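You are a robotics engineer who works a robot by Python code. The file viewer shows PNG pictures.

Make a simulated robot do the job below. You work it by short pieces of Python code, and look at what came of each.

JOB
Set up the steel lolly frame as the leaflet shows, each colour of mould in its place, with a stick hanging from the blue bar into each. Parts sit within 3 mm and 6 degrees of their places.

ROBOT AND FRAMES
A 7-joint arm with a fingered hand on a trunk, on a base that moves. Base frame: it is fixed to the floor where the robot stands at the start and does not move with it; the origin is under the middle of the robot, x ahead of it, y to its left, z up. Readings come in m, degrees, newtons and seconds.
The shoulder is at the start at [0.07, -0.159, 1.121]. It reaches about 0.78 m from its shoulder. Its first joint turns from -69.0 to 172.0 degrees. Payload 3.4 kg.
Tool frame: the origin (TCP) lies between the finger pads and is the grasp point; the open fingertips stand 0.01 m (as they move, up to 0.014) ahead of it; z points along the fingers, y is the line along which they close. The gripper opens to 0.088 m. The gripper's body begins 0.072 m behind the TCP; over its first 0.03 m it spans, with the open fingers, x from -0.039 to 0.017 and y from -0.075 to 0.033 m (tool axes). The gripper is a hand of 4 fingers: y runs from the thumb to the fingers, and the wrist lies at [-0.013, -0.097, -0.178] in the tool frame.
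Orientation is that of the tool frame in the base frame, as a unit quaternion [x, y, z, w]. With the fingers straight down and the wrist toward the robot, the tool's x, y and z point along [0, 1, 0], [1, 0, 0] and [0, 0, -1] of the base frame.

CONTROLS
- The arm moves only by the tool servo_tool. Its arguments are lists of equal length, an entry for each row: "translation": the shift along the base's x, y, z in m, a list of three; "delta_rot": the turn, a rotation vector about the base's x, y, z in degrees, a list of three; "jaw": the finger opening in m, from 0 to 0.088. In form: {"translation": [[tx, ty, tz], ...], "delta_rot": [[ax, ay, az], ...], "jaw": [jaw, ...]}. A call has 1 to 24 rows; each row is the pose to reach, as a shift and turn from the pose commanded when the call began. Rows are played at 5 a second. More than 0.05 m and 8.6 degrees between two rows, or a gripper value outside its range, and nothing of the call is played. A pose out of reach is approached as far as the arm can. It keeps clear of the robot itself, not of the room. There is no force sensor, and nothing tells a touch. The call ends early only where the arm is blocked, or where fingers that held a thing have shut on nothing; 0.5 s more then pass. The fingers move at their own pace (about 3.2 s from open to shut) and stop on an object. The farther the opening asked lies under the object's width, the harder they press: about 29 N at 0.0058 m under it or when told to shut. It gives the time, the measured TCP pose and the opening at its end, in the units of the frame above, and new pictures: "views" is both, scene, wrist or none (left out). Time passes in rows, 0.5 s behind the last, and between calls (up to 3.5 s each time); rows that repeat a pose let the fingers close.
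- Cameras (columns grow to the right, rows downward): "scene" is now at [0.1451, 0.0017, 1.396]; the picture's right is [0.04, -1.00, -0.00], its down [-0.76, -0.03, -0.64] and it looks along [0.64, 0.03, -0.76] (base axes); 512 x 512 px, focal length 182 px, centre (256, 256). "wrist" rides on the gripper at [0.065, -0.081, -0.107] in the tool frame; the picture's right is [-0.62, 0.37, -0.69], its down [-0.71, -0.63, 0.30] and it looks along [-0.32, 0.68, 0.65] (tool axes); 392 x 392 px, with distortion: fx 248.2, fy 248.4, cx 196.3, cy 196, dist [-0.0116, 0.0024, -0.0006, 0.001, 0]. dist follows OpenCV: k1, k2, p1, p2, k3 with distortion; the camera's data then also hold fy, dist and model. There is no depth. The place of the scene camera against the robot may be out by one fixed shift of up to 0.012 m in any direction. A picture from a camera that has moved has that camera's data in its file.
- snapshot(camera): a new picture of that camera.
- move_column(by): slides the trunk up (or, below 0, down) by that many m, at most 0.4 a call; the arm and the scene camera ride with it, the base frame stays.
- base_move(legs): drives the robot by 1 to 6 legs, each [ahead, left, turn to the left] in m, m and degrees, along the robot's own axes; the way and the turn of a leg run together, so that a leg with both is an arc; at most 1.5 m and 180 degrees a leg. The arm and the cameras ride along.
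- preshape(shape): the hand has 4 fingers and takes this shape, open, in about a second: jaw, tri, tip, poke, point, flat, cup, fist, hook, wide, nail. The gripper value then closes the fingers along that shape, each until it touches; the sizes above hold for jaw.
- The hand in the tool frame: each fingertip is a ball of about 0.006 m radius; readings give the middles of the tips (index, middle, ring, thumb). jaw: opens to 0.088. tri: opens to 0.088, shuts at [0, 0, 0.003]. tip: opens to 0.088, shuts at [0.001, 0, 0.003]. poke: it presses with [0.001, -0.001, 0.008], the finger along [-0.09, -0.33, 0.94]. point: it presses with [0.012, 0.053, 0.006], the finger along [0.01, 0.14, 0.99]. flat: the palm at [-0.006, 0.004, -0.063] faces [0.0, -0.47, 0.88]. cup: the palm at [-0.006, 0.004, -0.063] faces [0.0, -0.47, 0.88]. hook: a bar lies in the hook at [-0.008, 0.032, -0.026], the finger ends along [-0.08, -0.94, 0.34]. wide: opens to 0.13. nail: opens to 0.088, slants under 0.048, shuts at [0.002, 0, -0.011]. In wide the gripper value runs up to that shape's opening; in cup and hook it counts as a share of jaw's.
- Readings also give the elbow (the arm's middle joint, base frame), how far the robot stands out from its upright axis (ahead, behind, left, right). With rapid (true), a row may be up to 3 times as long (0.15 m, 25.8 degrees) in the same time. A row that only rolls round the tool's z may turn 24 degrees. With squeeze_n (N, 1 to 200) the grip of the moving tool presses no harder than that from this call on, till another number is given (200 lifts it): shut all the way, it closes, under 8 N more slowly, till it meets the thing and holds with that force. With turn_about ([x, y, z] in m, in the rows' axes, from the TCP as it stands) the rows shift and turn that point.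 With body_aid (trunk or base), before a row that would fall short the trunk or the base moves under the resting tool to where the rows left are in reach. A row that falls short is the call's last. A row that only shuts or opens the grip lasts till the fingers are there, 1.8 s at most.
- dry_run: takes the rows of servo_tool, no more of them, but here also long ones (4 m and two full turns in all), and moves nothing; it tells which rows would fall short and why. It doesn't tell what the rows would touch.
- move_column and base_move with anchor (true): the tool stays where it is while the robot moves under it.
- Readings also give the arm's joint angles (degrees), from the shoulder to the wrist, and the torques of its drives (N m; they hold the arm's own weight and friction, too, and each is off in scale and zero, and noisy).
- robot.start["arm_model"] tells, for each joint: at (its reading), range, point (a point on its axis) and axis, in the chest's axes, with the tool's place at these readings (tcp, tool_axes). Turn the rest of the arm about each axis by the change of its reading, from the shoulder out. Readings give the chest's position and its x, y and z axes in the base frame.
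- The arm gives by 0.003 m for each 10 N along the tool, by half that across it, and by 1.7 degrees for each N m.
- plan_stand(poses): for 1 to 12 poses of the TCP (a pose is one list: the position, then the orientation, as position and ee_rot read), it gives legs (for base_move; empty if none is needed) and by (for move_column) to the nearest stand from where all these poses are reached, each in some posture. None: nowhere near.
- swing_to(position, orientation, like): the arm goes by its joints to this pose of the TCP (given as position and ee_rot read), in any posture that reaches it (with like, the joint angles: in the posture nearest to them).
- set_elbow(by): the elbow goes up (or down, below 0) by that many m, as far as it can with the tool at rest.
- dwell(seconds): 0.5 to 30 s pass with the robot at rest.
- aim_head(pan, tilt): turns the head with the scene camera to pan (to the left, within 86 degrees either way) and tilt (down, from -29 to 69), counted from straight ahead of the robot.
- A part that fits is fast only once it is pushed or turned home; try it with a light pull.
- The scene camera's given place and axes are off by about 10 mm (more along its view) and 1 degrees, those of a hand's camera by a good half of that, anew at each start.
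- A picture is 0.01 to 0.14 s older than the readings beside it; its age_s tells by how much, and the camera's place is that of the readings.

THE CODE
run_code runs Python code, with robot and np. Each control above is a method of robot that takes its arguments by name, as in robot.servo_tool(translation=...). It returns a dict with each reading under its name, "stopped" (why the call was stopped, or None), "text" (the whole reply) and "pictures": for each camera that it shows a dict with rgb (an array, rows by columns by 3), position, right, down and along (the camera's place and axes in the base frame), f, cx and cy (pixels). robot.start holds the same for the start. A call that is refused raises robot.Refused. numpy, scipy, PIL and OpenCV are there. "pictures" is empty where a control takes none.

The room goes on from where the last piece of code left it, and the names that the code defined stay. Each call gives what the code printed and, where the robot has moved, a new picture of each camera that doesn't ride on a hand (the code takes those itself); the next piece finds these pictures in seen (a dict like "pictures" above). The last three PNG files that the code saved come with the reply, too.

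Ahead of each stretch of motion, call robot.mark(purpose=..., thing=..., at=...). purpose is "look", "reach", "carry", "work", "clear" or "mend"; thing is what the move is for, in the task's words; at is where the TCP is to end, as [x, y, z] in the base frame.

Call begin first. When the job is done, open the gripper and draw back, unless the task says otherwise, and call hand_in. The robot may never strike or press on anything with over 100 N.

Request:
begin()

```text
The code runs in /workdir/runs/start0.
time_s: 0.0
position: [0.4046, -0.4473, 1.166]
ee_rot: [0.707, 0.707, 0.0, 0.0]
opening: 0.0877
shape: jaw
fingertips: [[0.0052, 0.0488, 0.0015], [-0.0092, 0.0504, 0.0028], [-0.0227, 0.0502, 0.0003], [0.0002, -0.0502, 0.0018]]
joint angles: [145.2, -2.5, -77.7, 90.5, -108.6, 79.0, 95.8]
joint torques: [7.6, -5.2, -1.58, -4.61, 0.38, 0.0, 0.15]
elbow: [0.2358, -0.1735, 1.3474]
trunk travel left (down, up): [-0.743, 0.097]
robot x, y, heading: [-0.0006, 0.0034, 0.1]
stands out: [0.469, 0.225, 0.226, 0.499]
chest position: [0.0003, -0.0013, 1.1211]
chest axes: [[1.0, 0.0, -0.0004], [0.0, 1.0, 0.0013], [0.0004, -0.0013, 1.0]]
head pan, tilt: [2.2, 49.8]
at 0 s; pictures: scene
```

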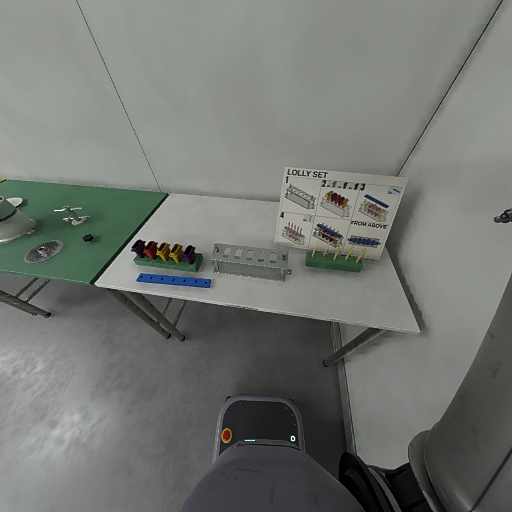

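```python
import numpy as np, cv2
from PIL import Image
print(robot.start.keys())
for k,v in robot.start.items():
    if k!='pictures' and k!='text': print(k,v)
p=robot.start['pictures']['scene']
print({k:v for k,v in p.items() if k!='rgb'})
def crop(p,box,s,name):
    im=Image.fromarray(p['rgb'] if isinstance(p,dict) else p).crop(box)
    im=im.resize((im.width*s,im.height*s),Image.BICUBIC); im.save(name)
crop(p,(270,160,420,290),7,'a.png')
crop(p,(120,220,310,310),6,'b.png')
w=robot.snapshot(camera='wrist')
pw=w['pictures']['wrist']
print({k:v for k,v in pw.items() if k!='rgb'})
crop(pw,(0,0,392,392),2,'c.png')
```

```text
dict_keys(['stopped', 'text', 'time_s', 'position', 'ee_rot', 'opening', 'shape', 'fingertips', 'joint angles', 'joint torques', 'elbow', 'trunk travel left (down, up)', 'robot x, y, heading', 'stands out', 'chest position', 'chest axes', 'head pan, tilt', 'pictures', 'arm_model'])
stopped None
time_s 0.0
position [0.4046, -0.4473, 1.166]
ee_rot [0.707, 0.707, 0.0, 0.0]
opening 0.0877
shape jaw
fingertips [[0.0052, 0.0488, 0.0015], [-0.0092, 0.0504, 0.0028], [-0.0227, 0.0502, 0.0003], [0.0002, -0.0502, 0.0018]]
joint angles [145.2, -2.5, -77.7, 90.5, -108.6, 79.0, 95.8]
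joint torques [7.6, -5.2, -1.58, -4.61, 0.38, 0.0, 0.15]
elbow [0.2358, -0.1735, 1.3474]
trunk travel left (down, up) [-0.743, 0.097]
robot x, y, heading [-0.0006, 0.0034, 0.1]
stands out [0.469, 0.225, 0.226, 0.499]
chest position [0.0003, -0.0013, 1.1211]
chest axes [[1.0, 0.0, -0.0004], [0.0, 1.0, 0.0013], [0.0004, -0.0013, 1.0]]
head pan, tilt [2.2, 49.8]
arm_model {'at': [145.24, -2.5, -77.72, 90.46, -108.56, 78.96, 95.79], 'range': [[-66.0, 170.0], [-23.0, 147.0], [-147.0, 147.0], [2.0, 144.0], [-164.0, 164.0], [-115.0, 115.0], [-172.0, 172.0]], 'point': [[0.0696, -0.0906, 0.0004], [0.0696, -0.1573, 0.0005], [0.1173, -0.1535, 0.0694], [0.2345, -0.1727, 0.2277], [0.269, -0.263, 0.2426], [0.3076, -0.4571, 0.2244], [0.3407, -0.4572, 0.1804]], 'axis': [[0.0, -1.0, 0.0013], [0.8218, -0.0008, -0.5698], [0.5692, 0.0447, 0.821], [0.7977, 0.2118, -0.5646], [0.1945, -0.9766, -0.0916], [0.795, 0.1022, 0.5979], [0.6012, -0.0014, -0.7991]], 'slides': [False, False, False, False, False, False, False], 'tcp': [0.4044, -0.4448, 0.0465], 'tool_axes': [[-0.0002, 1.0, -0.0019], [1.0, 0.0002, -0.0008], [-0.0008, -0.0019, -1.0]]}
{'position': array([0.1451, 0.0017, 1.396 ]), 'right': array([ 0.0381, -0.9993, -0.0014]), 'down': array([-0.764 , -0.0282, -0.6446]), 'along': array([ 0.6441,  0.0256, -0.7645]), 'f': 181.6, 'cx': 256.0, 'cy': 256.0, 'age_s': 0.036}
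{'position': array([ 0.3239, -0.3835,  1.271 ]), 'right': array([ 0.3684, -0.6206,  0.6921]), 'down': array([-0.6305, -0.7139, -0.3046]), 'along': array([ 0.6833, -0.3241, -0.6543]), 'f': 248.2, 'cx': 196.3, 'cy': 196.0, 'fy': 248.4, 'dist': array([-0.0116,  0.0024, -0.0006,  0.001 ,  0.    ]), 'model': 'radial', 'age_s': 0.032}
at 0 s; pictures: a.png, b.png, c.png
```

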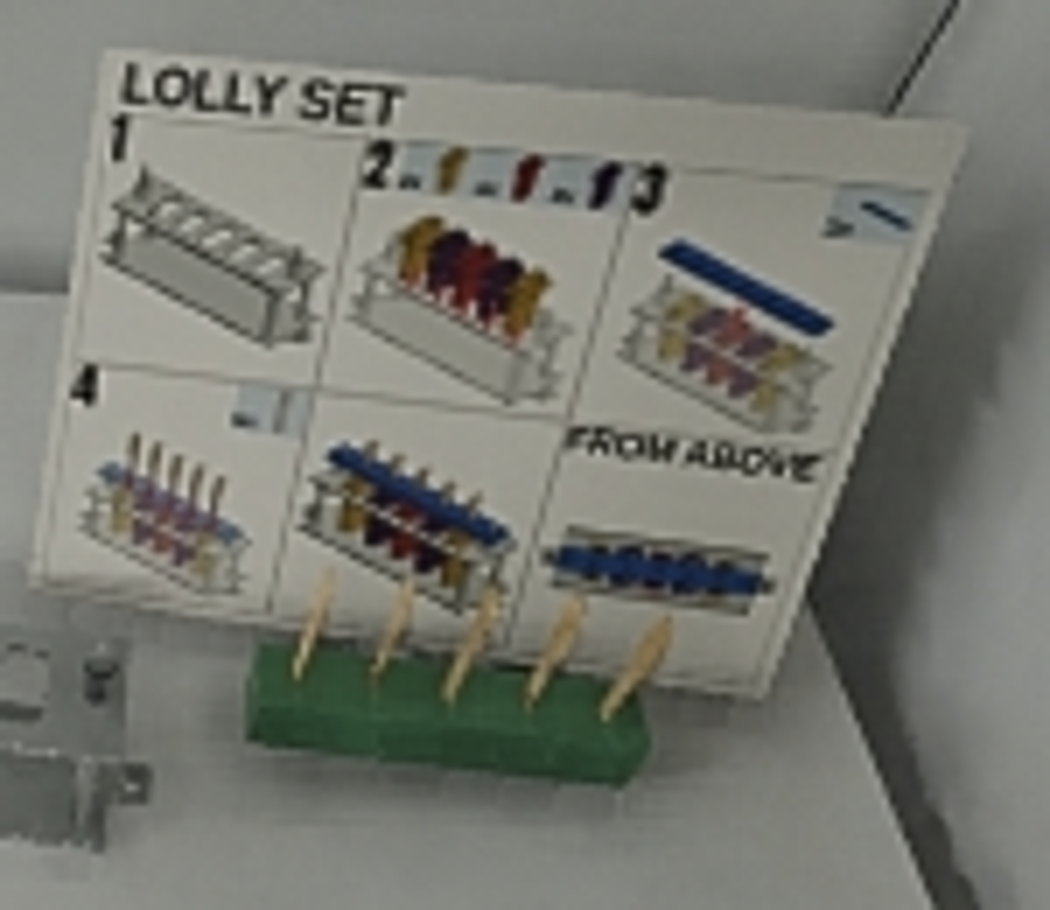

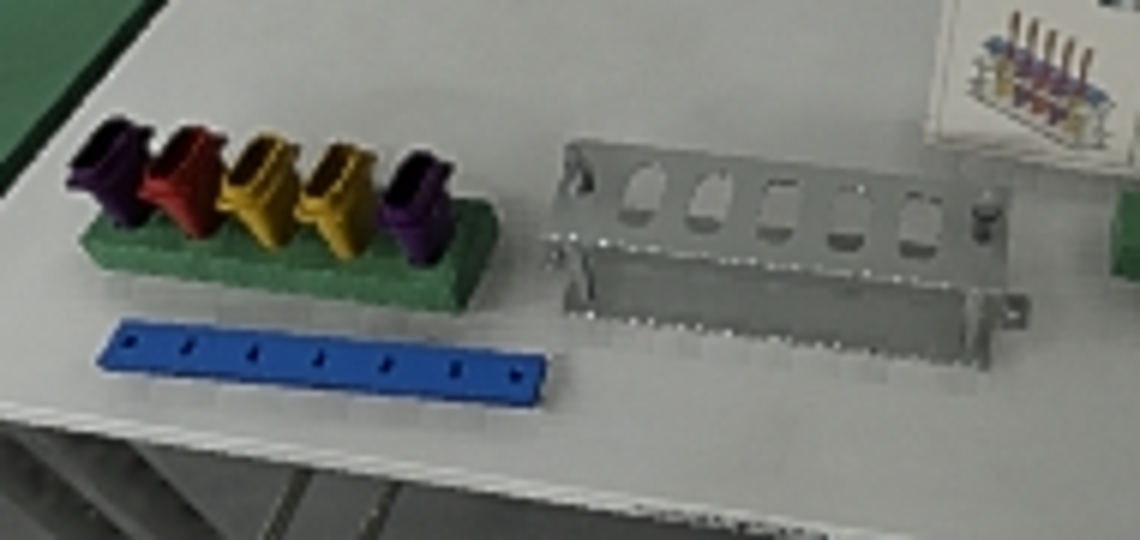

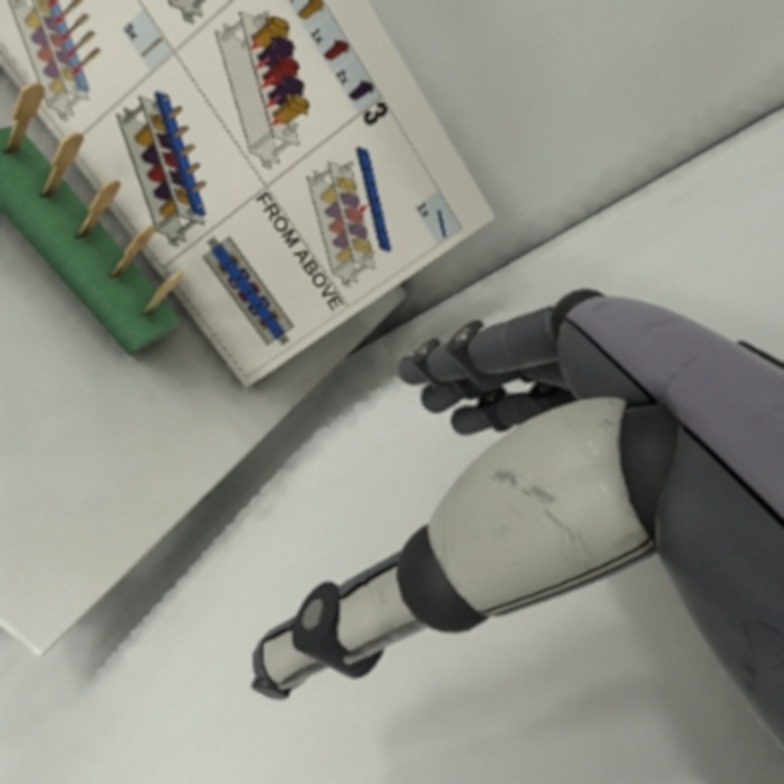

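```python
from scipy.spatial.transform import Rotation as Rot
from scipy.optimize import least_squares
P0=p; W0=pw
im=Image.fromarray(pw['rgb']).crop((0,0,260,210)).resize((1300,1050),Image.LANCZOS).rotate(55,Image.BICUBIC,expand=True); im.crop((200,300,1500,1400)).save('a.png')
def ray(p,u,v):
    if 'dist' in p:
        K=np.array([[p['f'],0,p['cx']],[0,p['fy'],p['cy']],[0,0,1]])
        x,y=cv2.undistortPoints(np.array([[[u,v]]],float),K,np.array(p['dist']))[0,0]
    else:
        x,y=(u-p['cx'])/p['f'],(v-p['cy'])/p['f']
    d=p['along']+x*p['right']+y*p['down']
    return np.array(p['position']),d/np.linalg.norm(d)
def onz(p,u,v,z):
    o,d=ray(p,u,v); return o+d*(z-o[2])/d[2]
def tri(obs):
    A=np.zeros((3,3));b=np.zeros(3);rs=[]
    for p,u,v in obs:
        o,d=ray(p,u,v);M=np.eye(3)-np.outer(d,d);A+=M;b+=M@o;rs.append((M,o))
    X=np.linalg.solve(A,b)
    return X,[np.linalg.norm(M@(X-o)) for M,o in rs]
def proj(p,X):
    X=np.atleast_2d(X)-p['position']
    x=X@p['right'];y=X@p['down'];z=X@p['along'];x=x/z;y=y/z
    if 'dist' in p:
        k1,k2,p1,p2,k3=p['dist'];r2=x*x+y*y;c=1+k1*r2+k2*r2*r2
        x,y=x*c+2*p1*x*y+p2*(r2+2*x*x),y*c+p1*(r2+2*y*y)+2*p2*x*y
    return np.stack([p['cx']+p['f']*x,p['cy']+p.get('fy',p['f'])*y],-1)
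np.set_printoptions(precision=4,suppress=True)
print('table corner',tri([(P0,420,331),(W0,20,326)]))
print('leaflet BR',tri([(P0,270+765/7,160+700/7),(W0,124,193)]))
print('leaflet TR',tri([(P0,270+968/7,160+122/7),(W0,247,108)]))
print('stick5 top',tri([(P0,270+668/7,160+618/7),(W0,90,137)]))
print('stick5 bot',tri([(P0,270+605/7,160+717/7),(W0,73,156)]))
print('stick1 bot',tri([(P0,270+298/7,160+678/7),(W0,6,75)]))
crop(P0,(125,230,215,295),12,'b.png')
crop(P0,(205,230,300,295),12,'c.png')
```

```text
table corner (array([ 0.3451, -0.4693,  0.8456]), [np.float64(0.007010155153497851), np.float64(0.007010155153497662)])
leaflet BR (array([ 0.5998, -0.4487,  0.8599]), [np.float64(0.004461484232752174), np.float64(0.004461484232752361)])
leaflet TR (array([ 0.7324, -0.4659,  1.1072]), [np.float64(0.004323389536493295), np.float64(0.004323389536493471)])
stick5 top (array([ 0.5656, -0.3432,  0.9542]), [np.float64(0.0012419693226504455), np.float64(0.0012419693226504028)])
stick5 bot (array([ 0.5656, -0.3431,  0.8823]), [np.float64(0.0036193369065046503), np.float64(0.0036193369065047453)])
stick1 bot (array([ 0.5898, -0.192 ,  0.8759]), [np.float64(0.0022537171204408393), np.float64(0.0022537171204409672)])
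at 0 s; pictures: a.png, b.png, c.png
```

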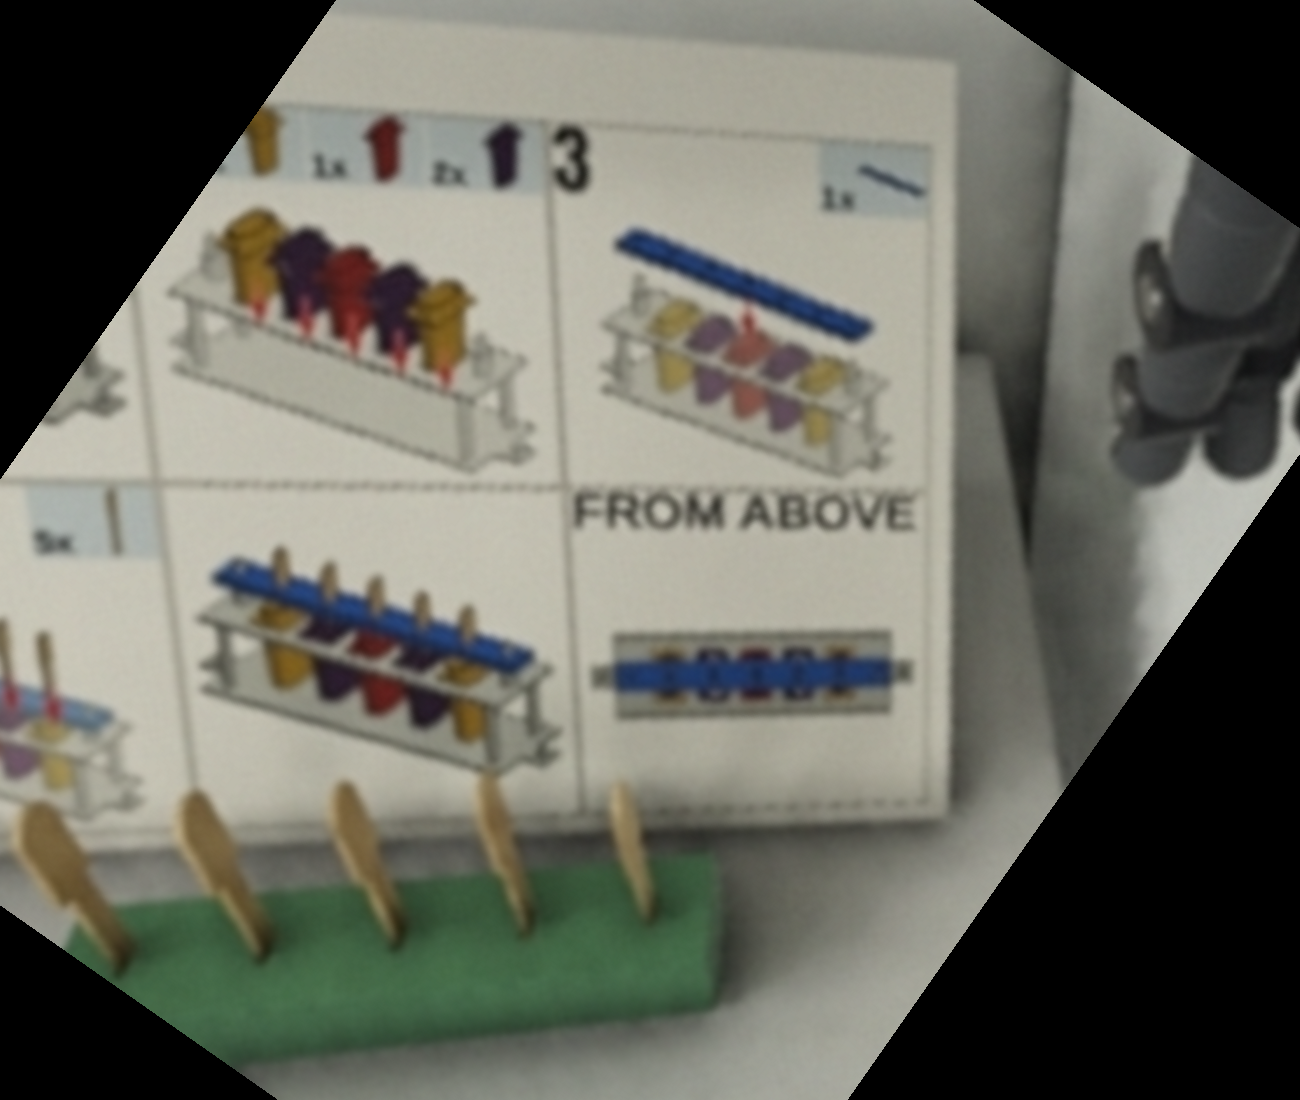

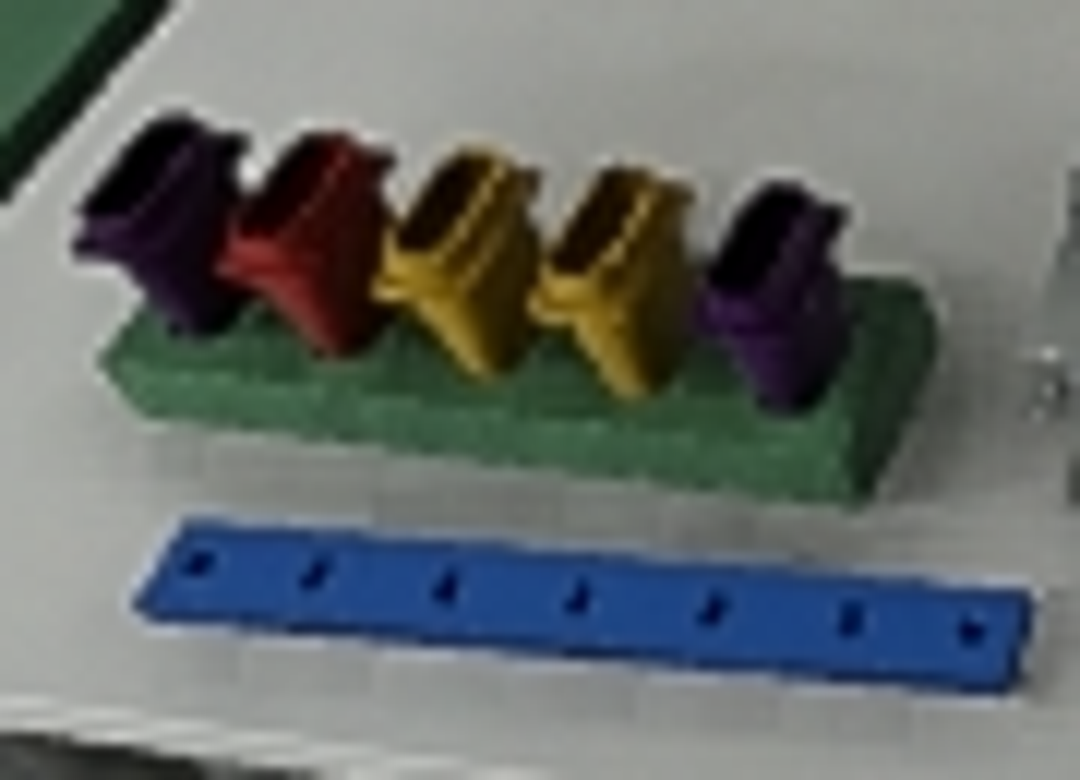

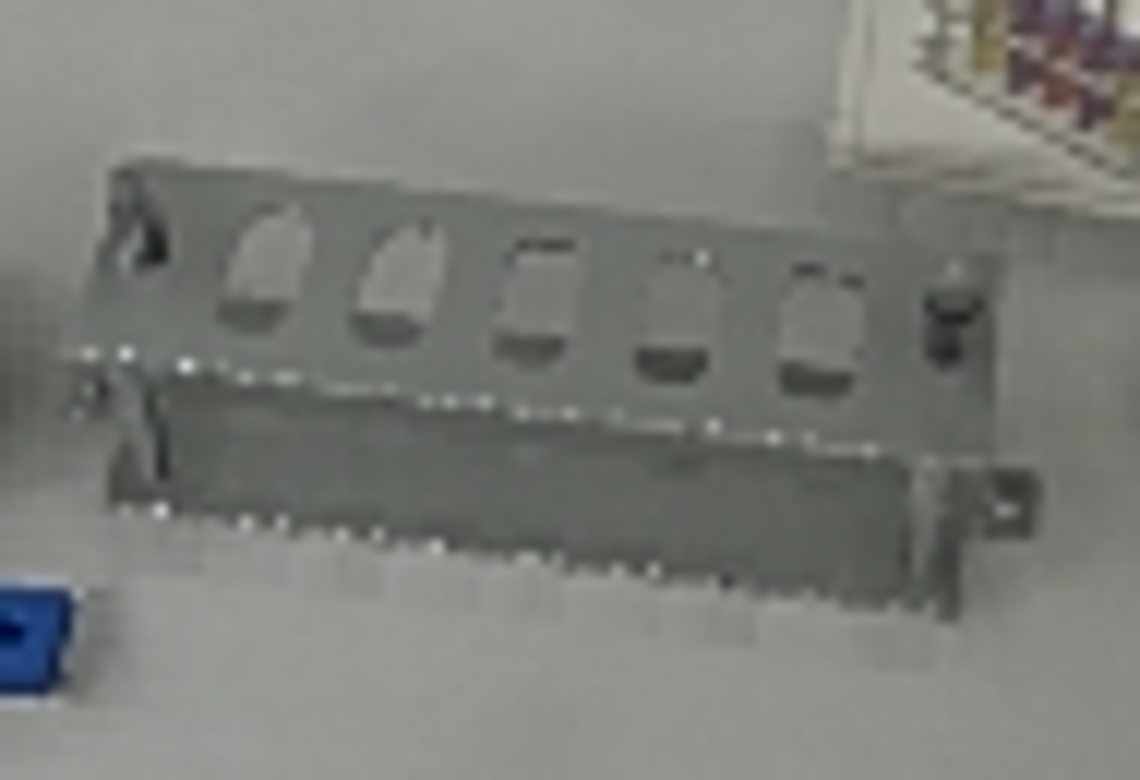

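```python
zt=0.85
def b_(u,v): return (125+u/12-0.5,230+v/12-0.5)
def c_(u,v): return (205+u/12-0.5,230+v/12-0.5)
for n,uv in [('bar FL',b_(135,608)),('bar FR',b_(1012,685)),('bar BR',b_(1032,592)),('bar BL',b_(188,520)),('h0',b_(198,563)),('h1',b_(315,573)),('h2',b_(446,587)),('h3',b_(578,597)),('h4',b_(712,608)),('h5',b_(850,620)),('h6',b_(972,632))]:
    print(n,onz(P0,*uv,zt+0.005))
for n,uv in [('blk FL',b_(145,412)),('blk FR',b_(865,505)),('base FL',c_(110,505)),('base FR',c_(955,620)),('table FL',(95,285)),('table FR',(420,331)),('table BL',(168,193))]:
    print(n,onz(P0,*uv,zt))
for z in (0.90,0.91,0.92):
  print(z)
  for n,uv in [('top FL',c_(70,352)),('top FR',c_(990,465)),('top BL',c_(115,158)),('top BR',c_(1003,255)),('H1',c_(266,268)),('H2',c_(398,282)),('H3',c_(536,302)),('H4',c_(678,317)),('H5',c_(820,330))]:
    print(n,onz(P0,*uv,z))
for z in (0.92,0.93,0.94):
  print(z,[onz(P0,*b_(*uv),z) for uv in [(145,172),(295,188),(450,202),(602,222),(760,238)]])
print([onz(P0,*b_(*uv),0.875) for uv in [(195,335),(335,357),(480,378),(630,398),(785,412)]])
```

```text
bar FL [0.4745 0.4371 0.855 ]
bar FR [0.4585 0.1755 0.855 ]
bar BR [0.4898 0.1761 0.855 ]
bar BL [0.5058 0.4356 0.855 ]
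h0 [0.4907 0.4257 0.855 ]
h1 [0.4885 0.3895 0.855 ]
h2 [0.4851 0.3489 0.855 ]
h3 [0.4831 0.3089 0.855 ]
h4 [0.4808 0.2684 0.855 ]
h5 [0.4782 0.2271 0.855 ]
h6 [0.4755 0.1907 0.855 ]
blk FL [0.5495 0.4719 0.85  ]
blk FR [0.5223 0.235  0.85  ]
base FL [0.5246 0.1724 0.85  ]
base FR [ 0.493  -0.0832  0.85  ]
table FL [0.4529 0.5734 0.85  ]
table FR [ 0.3371 -0.4684  0.85  ]
table BL [1.0453 0.5269 0.85  ]
0.9
top FL [0.544  0.1788 0.9   ]
top FR [ 0.5127 -0.0884  0.9   ]
top BL [0.6235 0.1804 0.9   ]
top BR [ 0.5924 -0.0981  0.9   ]
H1 [0.5789 0.1259 0.9   ]
H2 [0.5747 0.0852 0.9   ]
H3 [0.5683 0.0431 0.9   ]
H4 [0.564  0.0005 0.9   ]
H5 [ 0.5605 -0.0417  0.9   ]
0.91
top FL [0.5359 0.1752 0.91  ]
top FR [ 0.5053 -0.0866  0.91  ]
top BL [0.6138 0.1768 0.91  ]
top BR [ 0.5834 -0.0961  0.91  ]
H1 [0.5701 0.1234 0.91  ]
H2 [0.5661 0.0836 0.91  ]
H3 [0.5598 0.0423 0.91  ]
H4 [0.5556 0.0005 0.91  ]
H5 [ 0.5522 -0.0408  0.91  ]
0.92
top FL [0.5279 0.1717 0.92  ]
top FR [ 0.4979 -0.0848  0.92  ]
top BL [0.6042 0.1732 0.92  ]
top BR [ 0.5744 -0.0941  0.92  ]
H1 [0.5614 0.1209 0.92  ]
H2 [0.5574 0.0819 0.92  ]
H3 [0.5513 0.0414 0.92  ]
H4 [0.5471 0.0005 0.92  ]
H5 [ 0.5438 -0.0399  0.92  ]
0.92 [array([0.588 , 0.4541, 0.92  ]), array([0.583 , 0.4058, 0.92  ]), array([0.5791, 0.3569, 0.92  ]), array([0.5727, 0.3087, 0.92  ]), array([0.5681, 0.26  , 0.92  ])]
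0.93 [array([0.5787, 0.4446, 0.93  ]), array([0.5738, 0.3973, 0.93  ]), array([0.5699, 0.3495, 0.93  ]), array([0.5637, 0.3023, 0.93  ]), array([0.5592, 0.2546, 0.93  ])]
0.94 [array([0.5693, 0.435 , 0.94  ]), array([0.5646, 0.3888, 0.94  ]), array([0.5608, 0.342 , 0.94  ]), array([0.5547, 0.2958, 0.94  ]), array([0.5503, 0.2492, 0.94  ])]
[array([0.5613, 0.4488, 0.875 ]), array([0.5542, 0.4016, 0.875 ]), array([0.5477, 0.3539, 0.875 ]), array([0.5417, 0.3055, 0.875 ]), array([0.5381, 0.257 , 0.875 ])]
at 0 s; pictures: none, as the robot has not moved
```

```python
AM=robot.start['arm_model']
q0=np.array(AM['at']);PT=np.array(AM['point']);AX=np.array(AM['axis']);AX/=np.linalg.norm(AX,axis=1)[:,None];RG=np.array(AM['range'])
def fk(q):
    R=np.eye(3);t=np.zeros(3);el=None
    for i in range(7):
        if i==3: el=R@PT[3]+t
        Ri=Rot.from_rotvec(AX[i]*np.radians(q[i]-q0[i])).as_matrix()
        t=t+R@(PT[i]-Ri@PT[i]);R=R@Ri
    return R@np.array(AM['tcp'])+t,R@np.array(AM['tool_axes']).T,el
Rd=np.array([[0,1,0],[1,0,0],[0,0,-1.]]).T
def Ryaw(a): return Rot.from_euler('z',a,degrees=True).as_matrix()@Rd
def ik(pos,R,chest,qi=None,hd=0):
    H=Rot.from_euler('z',hd,degrees=True).as_matrix()
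    pc=H.T@(np.array(pos)-chest);Rc=H.T@R
    mid=RG.mean(1);half=(RG[:,1]-RG[:,0])/2
    def f(q):
        p_,R_,_=fk(q)
        return np.r_[(p_-pc)*100,Rot.from_matrix(R_@Rc.T).as_rotvec()*30,0.1*((q-mid)/half)**3]
    s=least_squares(f,np.clip(q0 if qi is None else qi,RG[:,0]+1,RG[:,1]-1),bounds=(RG[:,0],RG[:,1]))
    return s.x,np.linalg.norm(s.fun[:3])*10,H@fk(s.x)[2]+chest
tg={'m1 y83':([0.565,0.43,0.94],83),'m1 y-7':([0.565,0.43,0.94],-7),'m1 y-7 up':([0.565,0.43,1.03],-7),'bar':([0.483,0.309,0.86],-7),'H5 -7':([0.544,-0.04,0.93],-7),'H5 83':([0.544,-0.04,0.93],83),'H1 83 up':([0.56,0.12,1.03],83),'s5':([0.566,-0.343,0.945],81),'s5 up':([0.566,-0.343,1.06],81)}
for ch in ([0.1,0.15,1.12],[0.08,0.3,1.12],[0.08,0.3,1.05],[0.05,0.0,1.12]):
    print(ch)
    for n,(ps,a) in tg.items():
        q,e,el=ik(ps,Ryaw(a),np.array(ch));print('  ',n,q.round(0),round(e,1),el.round(2))
r=robot.plan_stand(poses=[list(ps)+list(Rot.from_matrix(Ryaw(a)).as_quat()) for ps,a in tg.values()]);print(r['text'])
```

```text
[0.1, 0.15, 1.12]
   m1 y83 [ 124.  -23.   38.   66. -164.   31.  120.] 8.5 [0.39 0.12 1.24]
   m1 y-7 [  90.  -23.   90.   63. -127.  -91.   93.] 8.0 [0.42 0.13 1.12]
   m1 y-7 up [ 106.  -23.   90.   61. -111.  -91.   90.] 9.5 [0.41 0.13 1.19]
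   bar [ 102.   -7.   66.  106. -117.  -82.  126.] 0.0 [0.44 0.05 1.17]
   H5 -7 [ 114.   74.   61.  133.   55.   68. -106.] 0.0 [ 0.27 -0.27  1.15]
   H5 83 [ 140.    2.  -22.  104. -123.   64.   39.] 0.0 [ 0.37 -0.03  1.32]
   H1 83 up [ 155.   -1.    5.  103. -135.   54.   74.] 0.0 [ 0.31 -0.    1.36]
   s5 [  96.   43.  -49.   11. -107.  110.   52.] 7.6 [ 0.36 -0.22  1.12]
   s5 up [ 115.   46.   -9.   12. -157.  115.   61.] 16.6 [ 0.35 -0.21  1.18]
[0.08, 0.3, 1.12]
   m1 y83 [ 134.  -11.   24.   86. -139.   35.   88.] 0.0 [0.36 0.21 1.29]
   m1 y-7 [ 115.    1.   65.   95. -105.  -71.  105.] 0.0 [0.41 0.16 1.23]
   m1 y-7 up [125.   3.  70.  93. -93. -74.  96.] 0.0 [0.38 0.16 1.27]
   bar [ 113.   20.   53.  129. -127.  -72.  126.] 0.0 [0.41 0.07 1.21]
   H5 -7 [145.   4. -35. 117. -77.  28.  66.] 0.0 [0.33 0.11 1.33]
   H5 83 [ 123.   12.  -42.   76. -122.   86.   34.] 0.0 [0.39 0.06 1.25]
   H1 83 up [ 147.   -1.  -23.   92. -129.   76.   55.] 0.0 [0.32 0.14 1.34]
   s5 [  99.   51.  -45.   11. -116.  102.   44.] 98.3 [ 0.31 -0.09  1.13]
   s5 up [ 113.   49.  -61.   11. -110.  110.   48.] 108.1 [ 0.31 -0.08  1.17]
[0.08, 0.3, 1.05]
   m1 y83 [ 143.  -11.   24.   84. -142.   43.   96.] 0.0 [0.34 0.21 1.25]
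   m1 y-7 [123.   3.  69.  94. -95. -73.  98.] 0.0 [0.39 0.16 1.2 ]
   m1 y-7 up [ 170.  -23.   17.  106. -138.   19.  172.] 58.6 [0.22 0.26 1.3 ]
   bar [ 123.   23.   58.  131. -114.  -72.  119.] 0.0 [0.38 0.05 1.19]
   H5 -7 [151.  -5. -41. 116. -96.  34.  88.] 0.0 [0.31 0.15 1.28]
   H5 83 [ 131.   11.  -44.   75. -126.   92.   39.] 0.0 [0.37 0.07 1.21]
   H1 83 up [ 152.   -2.  -24.   86. -132.   84.   63.] 0.0 [0.3  0.14 1.29]
   s5 [ 107.   50.  -61.   11. -107.  108.   46.] 102.6 [ 0.31 -0.09  1.09]
   s5 up [ 122.   47.  -65.   11. -112.  114.   51.] 121.1 [ 0.3  -0.08  1.13]
[0.05, 0.0, 1.12]
   m1 y83 [ 88. -23.  90.  44. -81. -45. -20.] 85.1 [ 0.37 -0.02  1.11]
   m1 y-7 [  88.  -23.   90.   59. -131.  -75.   92.] 119.3 [ 0.37 -0.02  1.11]
   m1 y-7 up [ 103.  -23.   90.   58. -116.  -76.   90.] 120.1 [ 0.36 -0.02  1.17]
   bar [  73.  -23.   90.   67. -144.  -91.   96.] 26.1 [ 0.35 -0.02  1.05]
   H5 -7 [ 122.   31.   53.  117. -115.  -62.  100.] 0.0 [ 0.34 -0.28  1.24]
   H5 83 [ 137.   -1.    3.   96. -129.   48.   62.] 0.0 [ 0.33 -0.15  1.31]
   H1 83 up [ 141.  -12.   20.   77. -143.   50.   98.] 0.0 [ 0.31 -0.09  1.31]
   s5 [ 117.   15.  -40.   59. -120.   90.   46.] 0.0 [ 0.36 -0.25  1.22]
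   s5 up [ 128.   16.  -41.   52. -126.  100.   56.] 0.0 [ 0.34 -0.25  1.27]
legs: None
by: None
at 0 s; pictures: scene
```

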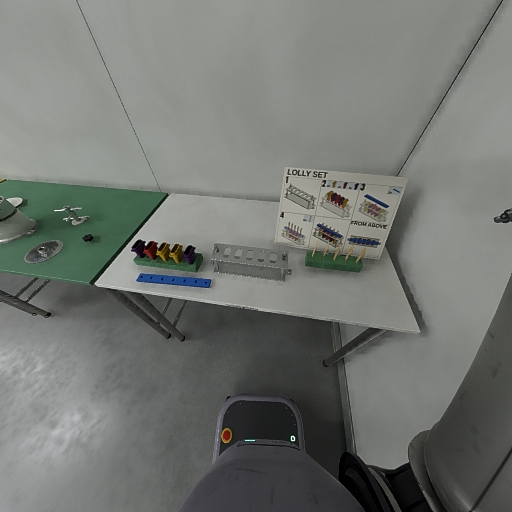

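```python
LOG=[]
def keep(r,name=None):
    global last
    last=r
    d=dict(name=name,pos=np.array(r['position']),R=Rot.from_quat(r['ee_rot']).as_matrix(),r=r)
    d.update(r['pictures']);LOG.append(d)
    print(len(LOG)-1,name,'t',r['time_s'],'pos',r['position'],'rot',r['ee_rot'],'open',r['opening'],'stopped',r['stopped'],'\n  q',r['joint angles'],'tq',r['joint torques'],'chest',r['chest position'])
    return d
robot.mark(purpose='reach',thing='moulds',at=[0.455,-0.117,1.166])
r=robot.base_move(legs=[[0.05,0.33,0]])
print(r['text'])
d=keep(r,'standA')
w=robot.snapshot(camera='wrist');print(w['text'])
d['wrist']=w['pictures']['wrist']
crop(d['wrist'],(0,0,392,392),3,'a.png')
crop(d['scene'],(200,230,400,330),6,'b.png')
```

```text
time_s: 2.6
position: [0.4549, -0.1163, 1.1653]
ee_rot: [0.707, 0.708, 0.0, -0.001]
opening: 0.088
shape: jaw
fingertips: [[0.0052, 0.0488, 0.0015], [-0.0092, 0.0504, 0.0028], [-0.0227, 0.0502, 0.0003], [0.0002, -0.0502, 0.0018]]
joint angles: [145.2, -2.4, -77.7, 90.3, -108.6, 79.0, 95.9]
joint torques: [7.72, -4.8, -1.56, -4.62, 0.37, -0.01, 0.15]
elbow: [0.2849, 0.1553, 1.347]
trunk travel left (down, up): [-0.743, 0.097]
robot x, y, heading: [0.0504, 0.3304, 0.0]
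stands out: [0.47, 0.227, 0.252, 0.499]
chest position: [0.0506, 0.3288, 1.1207]
chest axes: [[1.0, 0.0015, -0.0005], [-0.0015, 1.0, 0.0009], [0.0005, -0.0009, 1.0]]
head pan, tilt: [2.2, 49.8]
0 standA t 2.6 pos [0.4549, -0.1163, 1.1653] rot [0.707, 0.708, 0.0, -0.001] open 0.088 stopped None 
  q [145.2, -2.4, -77.7, 90.3, -108.6, 79.0, 95.9] tq [7.72, -4.8, -1.56, -4.62, 0.37, -0.01, 0.15] chest [0.0506, 0.3288, 1.1207]
taken
at 3 s; pictures: scene, a.png, b.png
```

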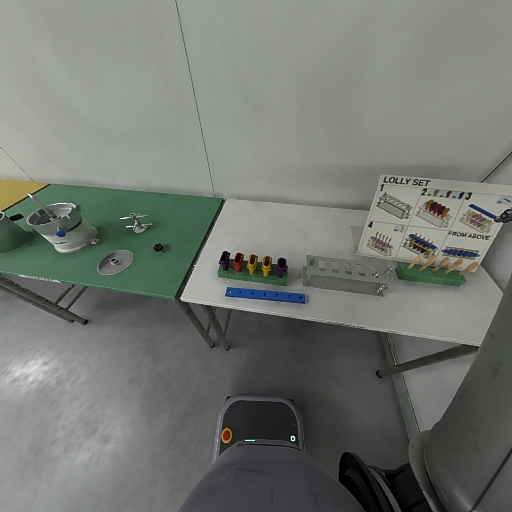

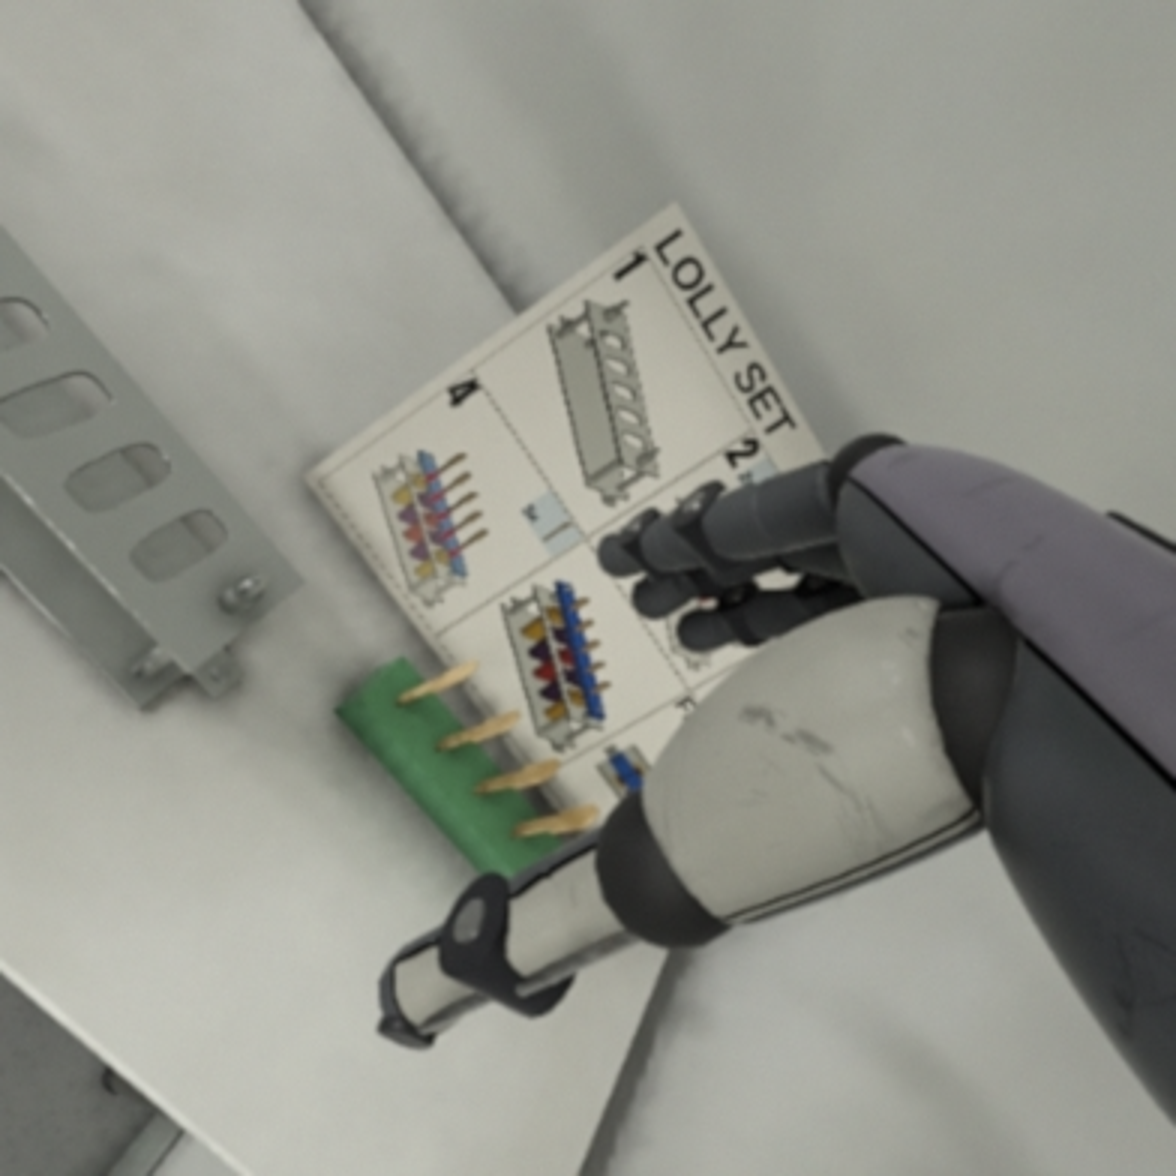

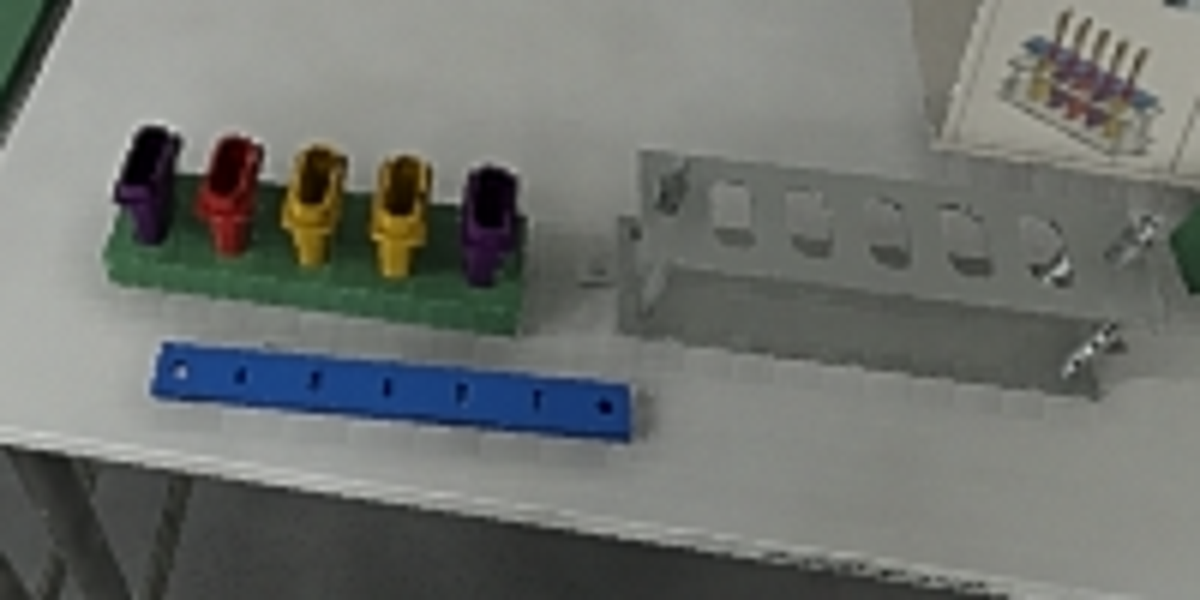

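```python
P1=LOG[0]['scene']
def avg(cam,n=6):
    ps=[robot.snapshot(camera=cam)['pictures'][cam] for _ in range(n)]
    q=dict(ps[0]);q['rgb']=np.mean([x['rgb'].astype(float) for x in ps],0).round().astype(np.uint8);return q
P1=avg('scene');LOG[0]['scene']=P1
LOG[0]['wrist']=avg('wrist')
from PIL import ImageDraw
def zoom(p,box,s,name,pts=None,lines=None,gamma=1.0,grid=10,ret=False):
    a=p['rgb'] if isinstance(p,dict) else p
    if gamma!=1: a=(255*(a/255.)**gamma).astype(np.uint8)
    im=Image.fromarray(a).crop(box);im=im.resize((im.width*s,im.height*s),Image.BICUBIC);D=ImageDraw.Draw(im)
    T=lambda u,v:((u+0.5-box[0])*s,(v+0.5-box[1])*s)
    if grid:
        for u in range((box[0]//grid+1)*grid,box[2],grid):
            x=T(u,0)[0];D.line([(x,0),(x,8)],fill=(255,255,0));D.text((x-8,10),str(u),fill=(255,255,0))
        for v in range((box[1]//grid+1)*grid,box[3],grid):
            y=T(0,v)[1];D.line([(0,y),(8,y)],fill=(255,255,0));D.text((10,y-5),str(v),fill=(255,255,0))
    if pts is not None:
        for u,v in pts:
            x,y=T(u,v);D.ellipse([x-2,y-2,x+2,y+2],fill=(255,0,255))
    for L in lines or []:
        D.line([T(u,v) for u,v in L],fill=(0,255,255),width=1)
    if ret: return im
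    im.save(name)
zoom(P1,(212,242,296,292),14,'a.png',gamma=0.7)
zoom(LOG[0]['wrist'],(0,80,130,245),7,'b.png')
print({k:v for k,v in LOG[0]['wrist'].items() if k!='rgb'})
```

```text
{'position': array([ 0.3746, -0.0527,  1.2722]), 'right': array([ 0.3711, -0.6197,  0.6915]), 'down': array([-0.628 , -0.7161, -0.3047]), 'along': array([ 0.684 , -0.3213, -0.6549]), 'f': 248.2, 'cx': 196.3, 'cy': 196.0, 'fy': 248.4, 'dist': array([-0.0116,  0.0024, -0.0006,  0.001 ,  0.    ]), 'model': 'radial', 'age_s': 0.042}
at 3 s; pictures: a.png, b.png
```

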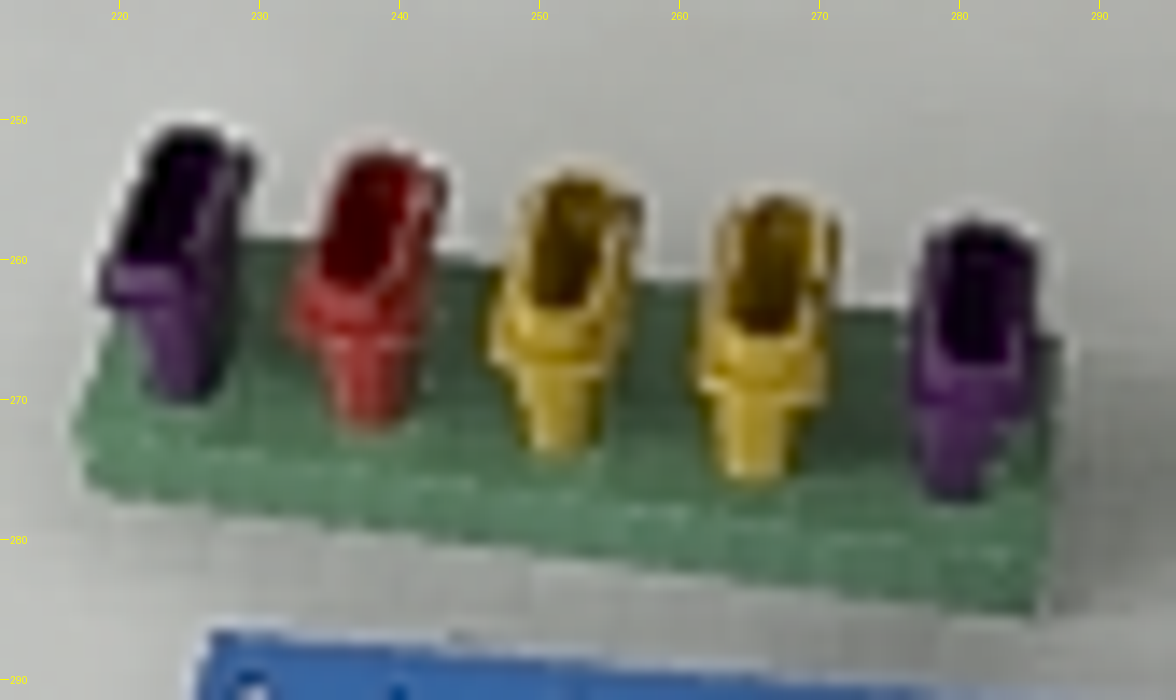

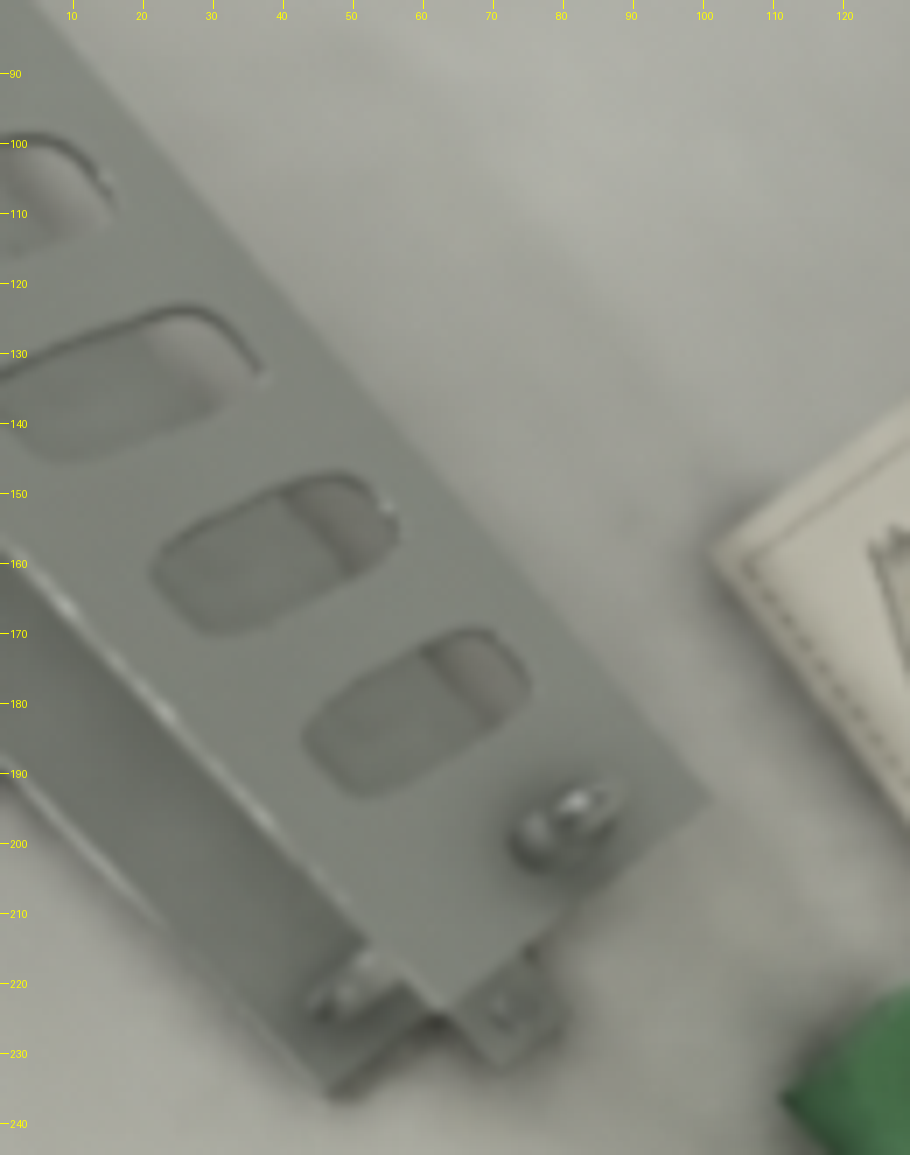

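```python
CMD=dict(p=np.array([0.4552,-0.1170,1.1657]),R=Rd.copy(),jaw=0.088)
from scipy.spatial.transform import Slerp
def rows_for(wps,v=0.04,w=7.5,ease=True):
    # wps: list of (pos,R,jaw[,v]); returns absolute rows
    p,R,j=CMD['p'],CMD['R'],CMD['jaw'];segs=[]
    for wp in wps:
        p2=np.array(wp[0],float);R2=R if wp[1] is None else wp[1];j2=j if wp[2] is None else wp[2];vv=wp[3] if len(wp)>3 else v
        rv=Rot.from_matrix(R2@R.T).as_rotvec()
        segs.append((p,R,j,p2,rv,j2,max(np.linalg.norm(p2-p)/vv,np.degrees(np.linalg.norm(rv))/w,1e-3)));p,R,j=p2,R2,j2
    out=[]
    for k,(p,R,j,p2,rv,j2,T) in enumerate(segs):
        n=max(1,int(np.ceil(T)));wts=np.ones(n)
        if ease and T>1.5:
            if k==0: wts=np.r_[0.5,wts]
            if k==len(segs)-1: wts=np.r_[wts,0.4]
        for s in np.cumsum(wts)/wts.sum():
            out.append((p+(p2-p)*s,Rot.from_rotvec(rv*s).as_matrix()@R,j+(j2-j)*s))
    return out
def rel(rows):
    return dict(translation=[[float(x) for x in (p-CMD['p'])] for p,R,j in rows],delta_rot=[[float(x) for x in np.degrees(Rot.from_matrix(R@CMD['R'].T).as_rotvec())] for p,R,j in rows],jaw=[float(j) for p,R,j in rows])
def play(rows,name=None,views='both',**kw):
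    assert len(rows)<=24,len(rows)
    r=robot.servo_tool(**rel(rows),**kw)
    CMD.update(p=rows[-1][0].copy(),R=rows[-1][1].copy(),jaw=rows[-1][2])
    d=keep(r,name);d['cmd']=dict(CMD)
    if views!='none':
        d['wrist']=avg('wrist',3);d['scene']=avg('scene',2)
    print('  meas-cmd mm',((d['pos']-CMD['p'])*1000).round(1),'deg',np.degrees(Rot.from_matrix(d['R']@CMD['R'].T).as_rotvec()).round(2),'tips',r['fingertips'])
    if r['stopped']: print(r['text'])
    return d
def go(wps,name=None,views='both',**kw): return play(rows_for(wps),name,views,**kw)
def dry(wps):
    rows=rows_for(wps);r=robot.dry_run(**rel(rows));print(len(rows),r['text'])
RM=Ryaw(-7)
dry([([0.53,0.02,1.04],RM,0.07),([0.545,0.2,1.03],RM,0.065),([0.553,0.295,0.95],RM,0.06)])
robot.mark(purpose='reach',thing='yellow mould',at=[0.53,0.02,1.04])
d=go([([0.53,0.02,1.04],RM,0.07)],'over frame')
zoom(d['wrist'],(0,0,392,392),3,'a.png',grid=20)
zoom(d['scene'],(290,170,470,310),6,'b.png',gamma=0.7)
```

```text
17 would fall short: row 15, 16, 17 (row 15: the arm would meet the robot's body; short by 0.028 m and 0.0 degrees; another posture of the arm reaches the last pose; with body_aid the robot looks for a place from which the rows are in reach)
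fingertips at the last pose, as now bent (base frame): [[0.602, 0.295, 0.948], [0.601, 0.281, 0.947], [0.6, 0.267, 0.95], [0.503, 0.302, 0.949]]
1 over frame t 6.0 pos [0.5294, 0.0215, 1.0397] rot [0.748, 0.663, 0.0, -0.001] open 0.0696 stopped None 
  q [151.3, -15.3, -42.5, 113.8, -101.0, 40.9, 102.1] tq [8.71, -2.49, -1.4, -4.66, 0.25, 0.02, 0.24] chest [0.0506, 0.3289, 1.1212]
  meas-cmd mm [-0.6  1.5 -0.3] deg [0.09 0.08 0.11] tips [[0.0053, 0.041, 0.0031], [-0.0095, 0.0415, 0.0022], [-0.0226, 0.0417, -0.0003], [0.0002, -0.0421, 0.003]]
at 6 s; pictures: scene, a.png, b.png
```

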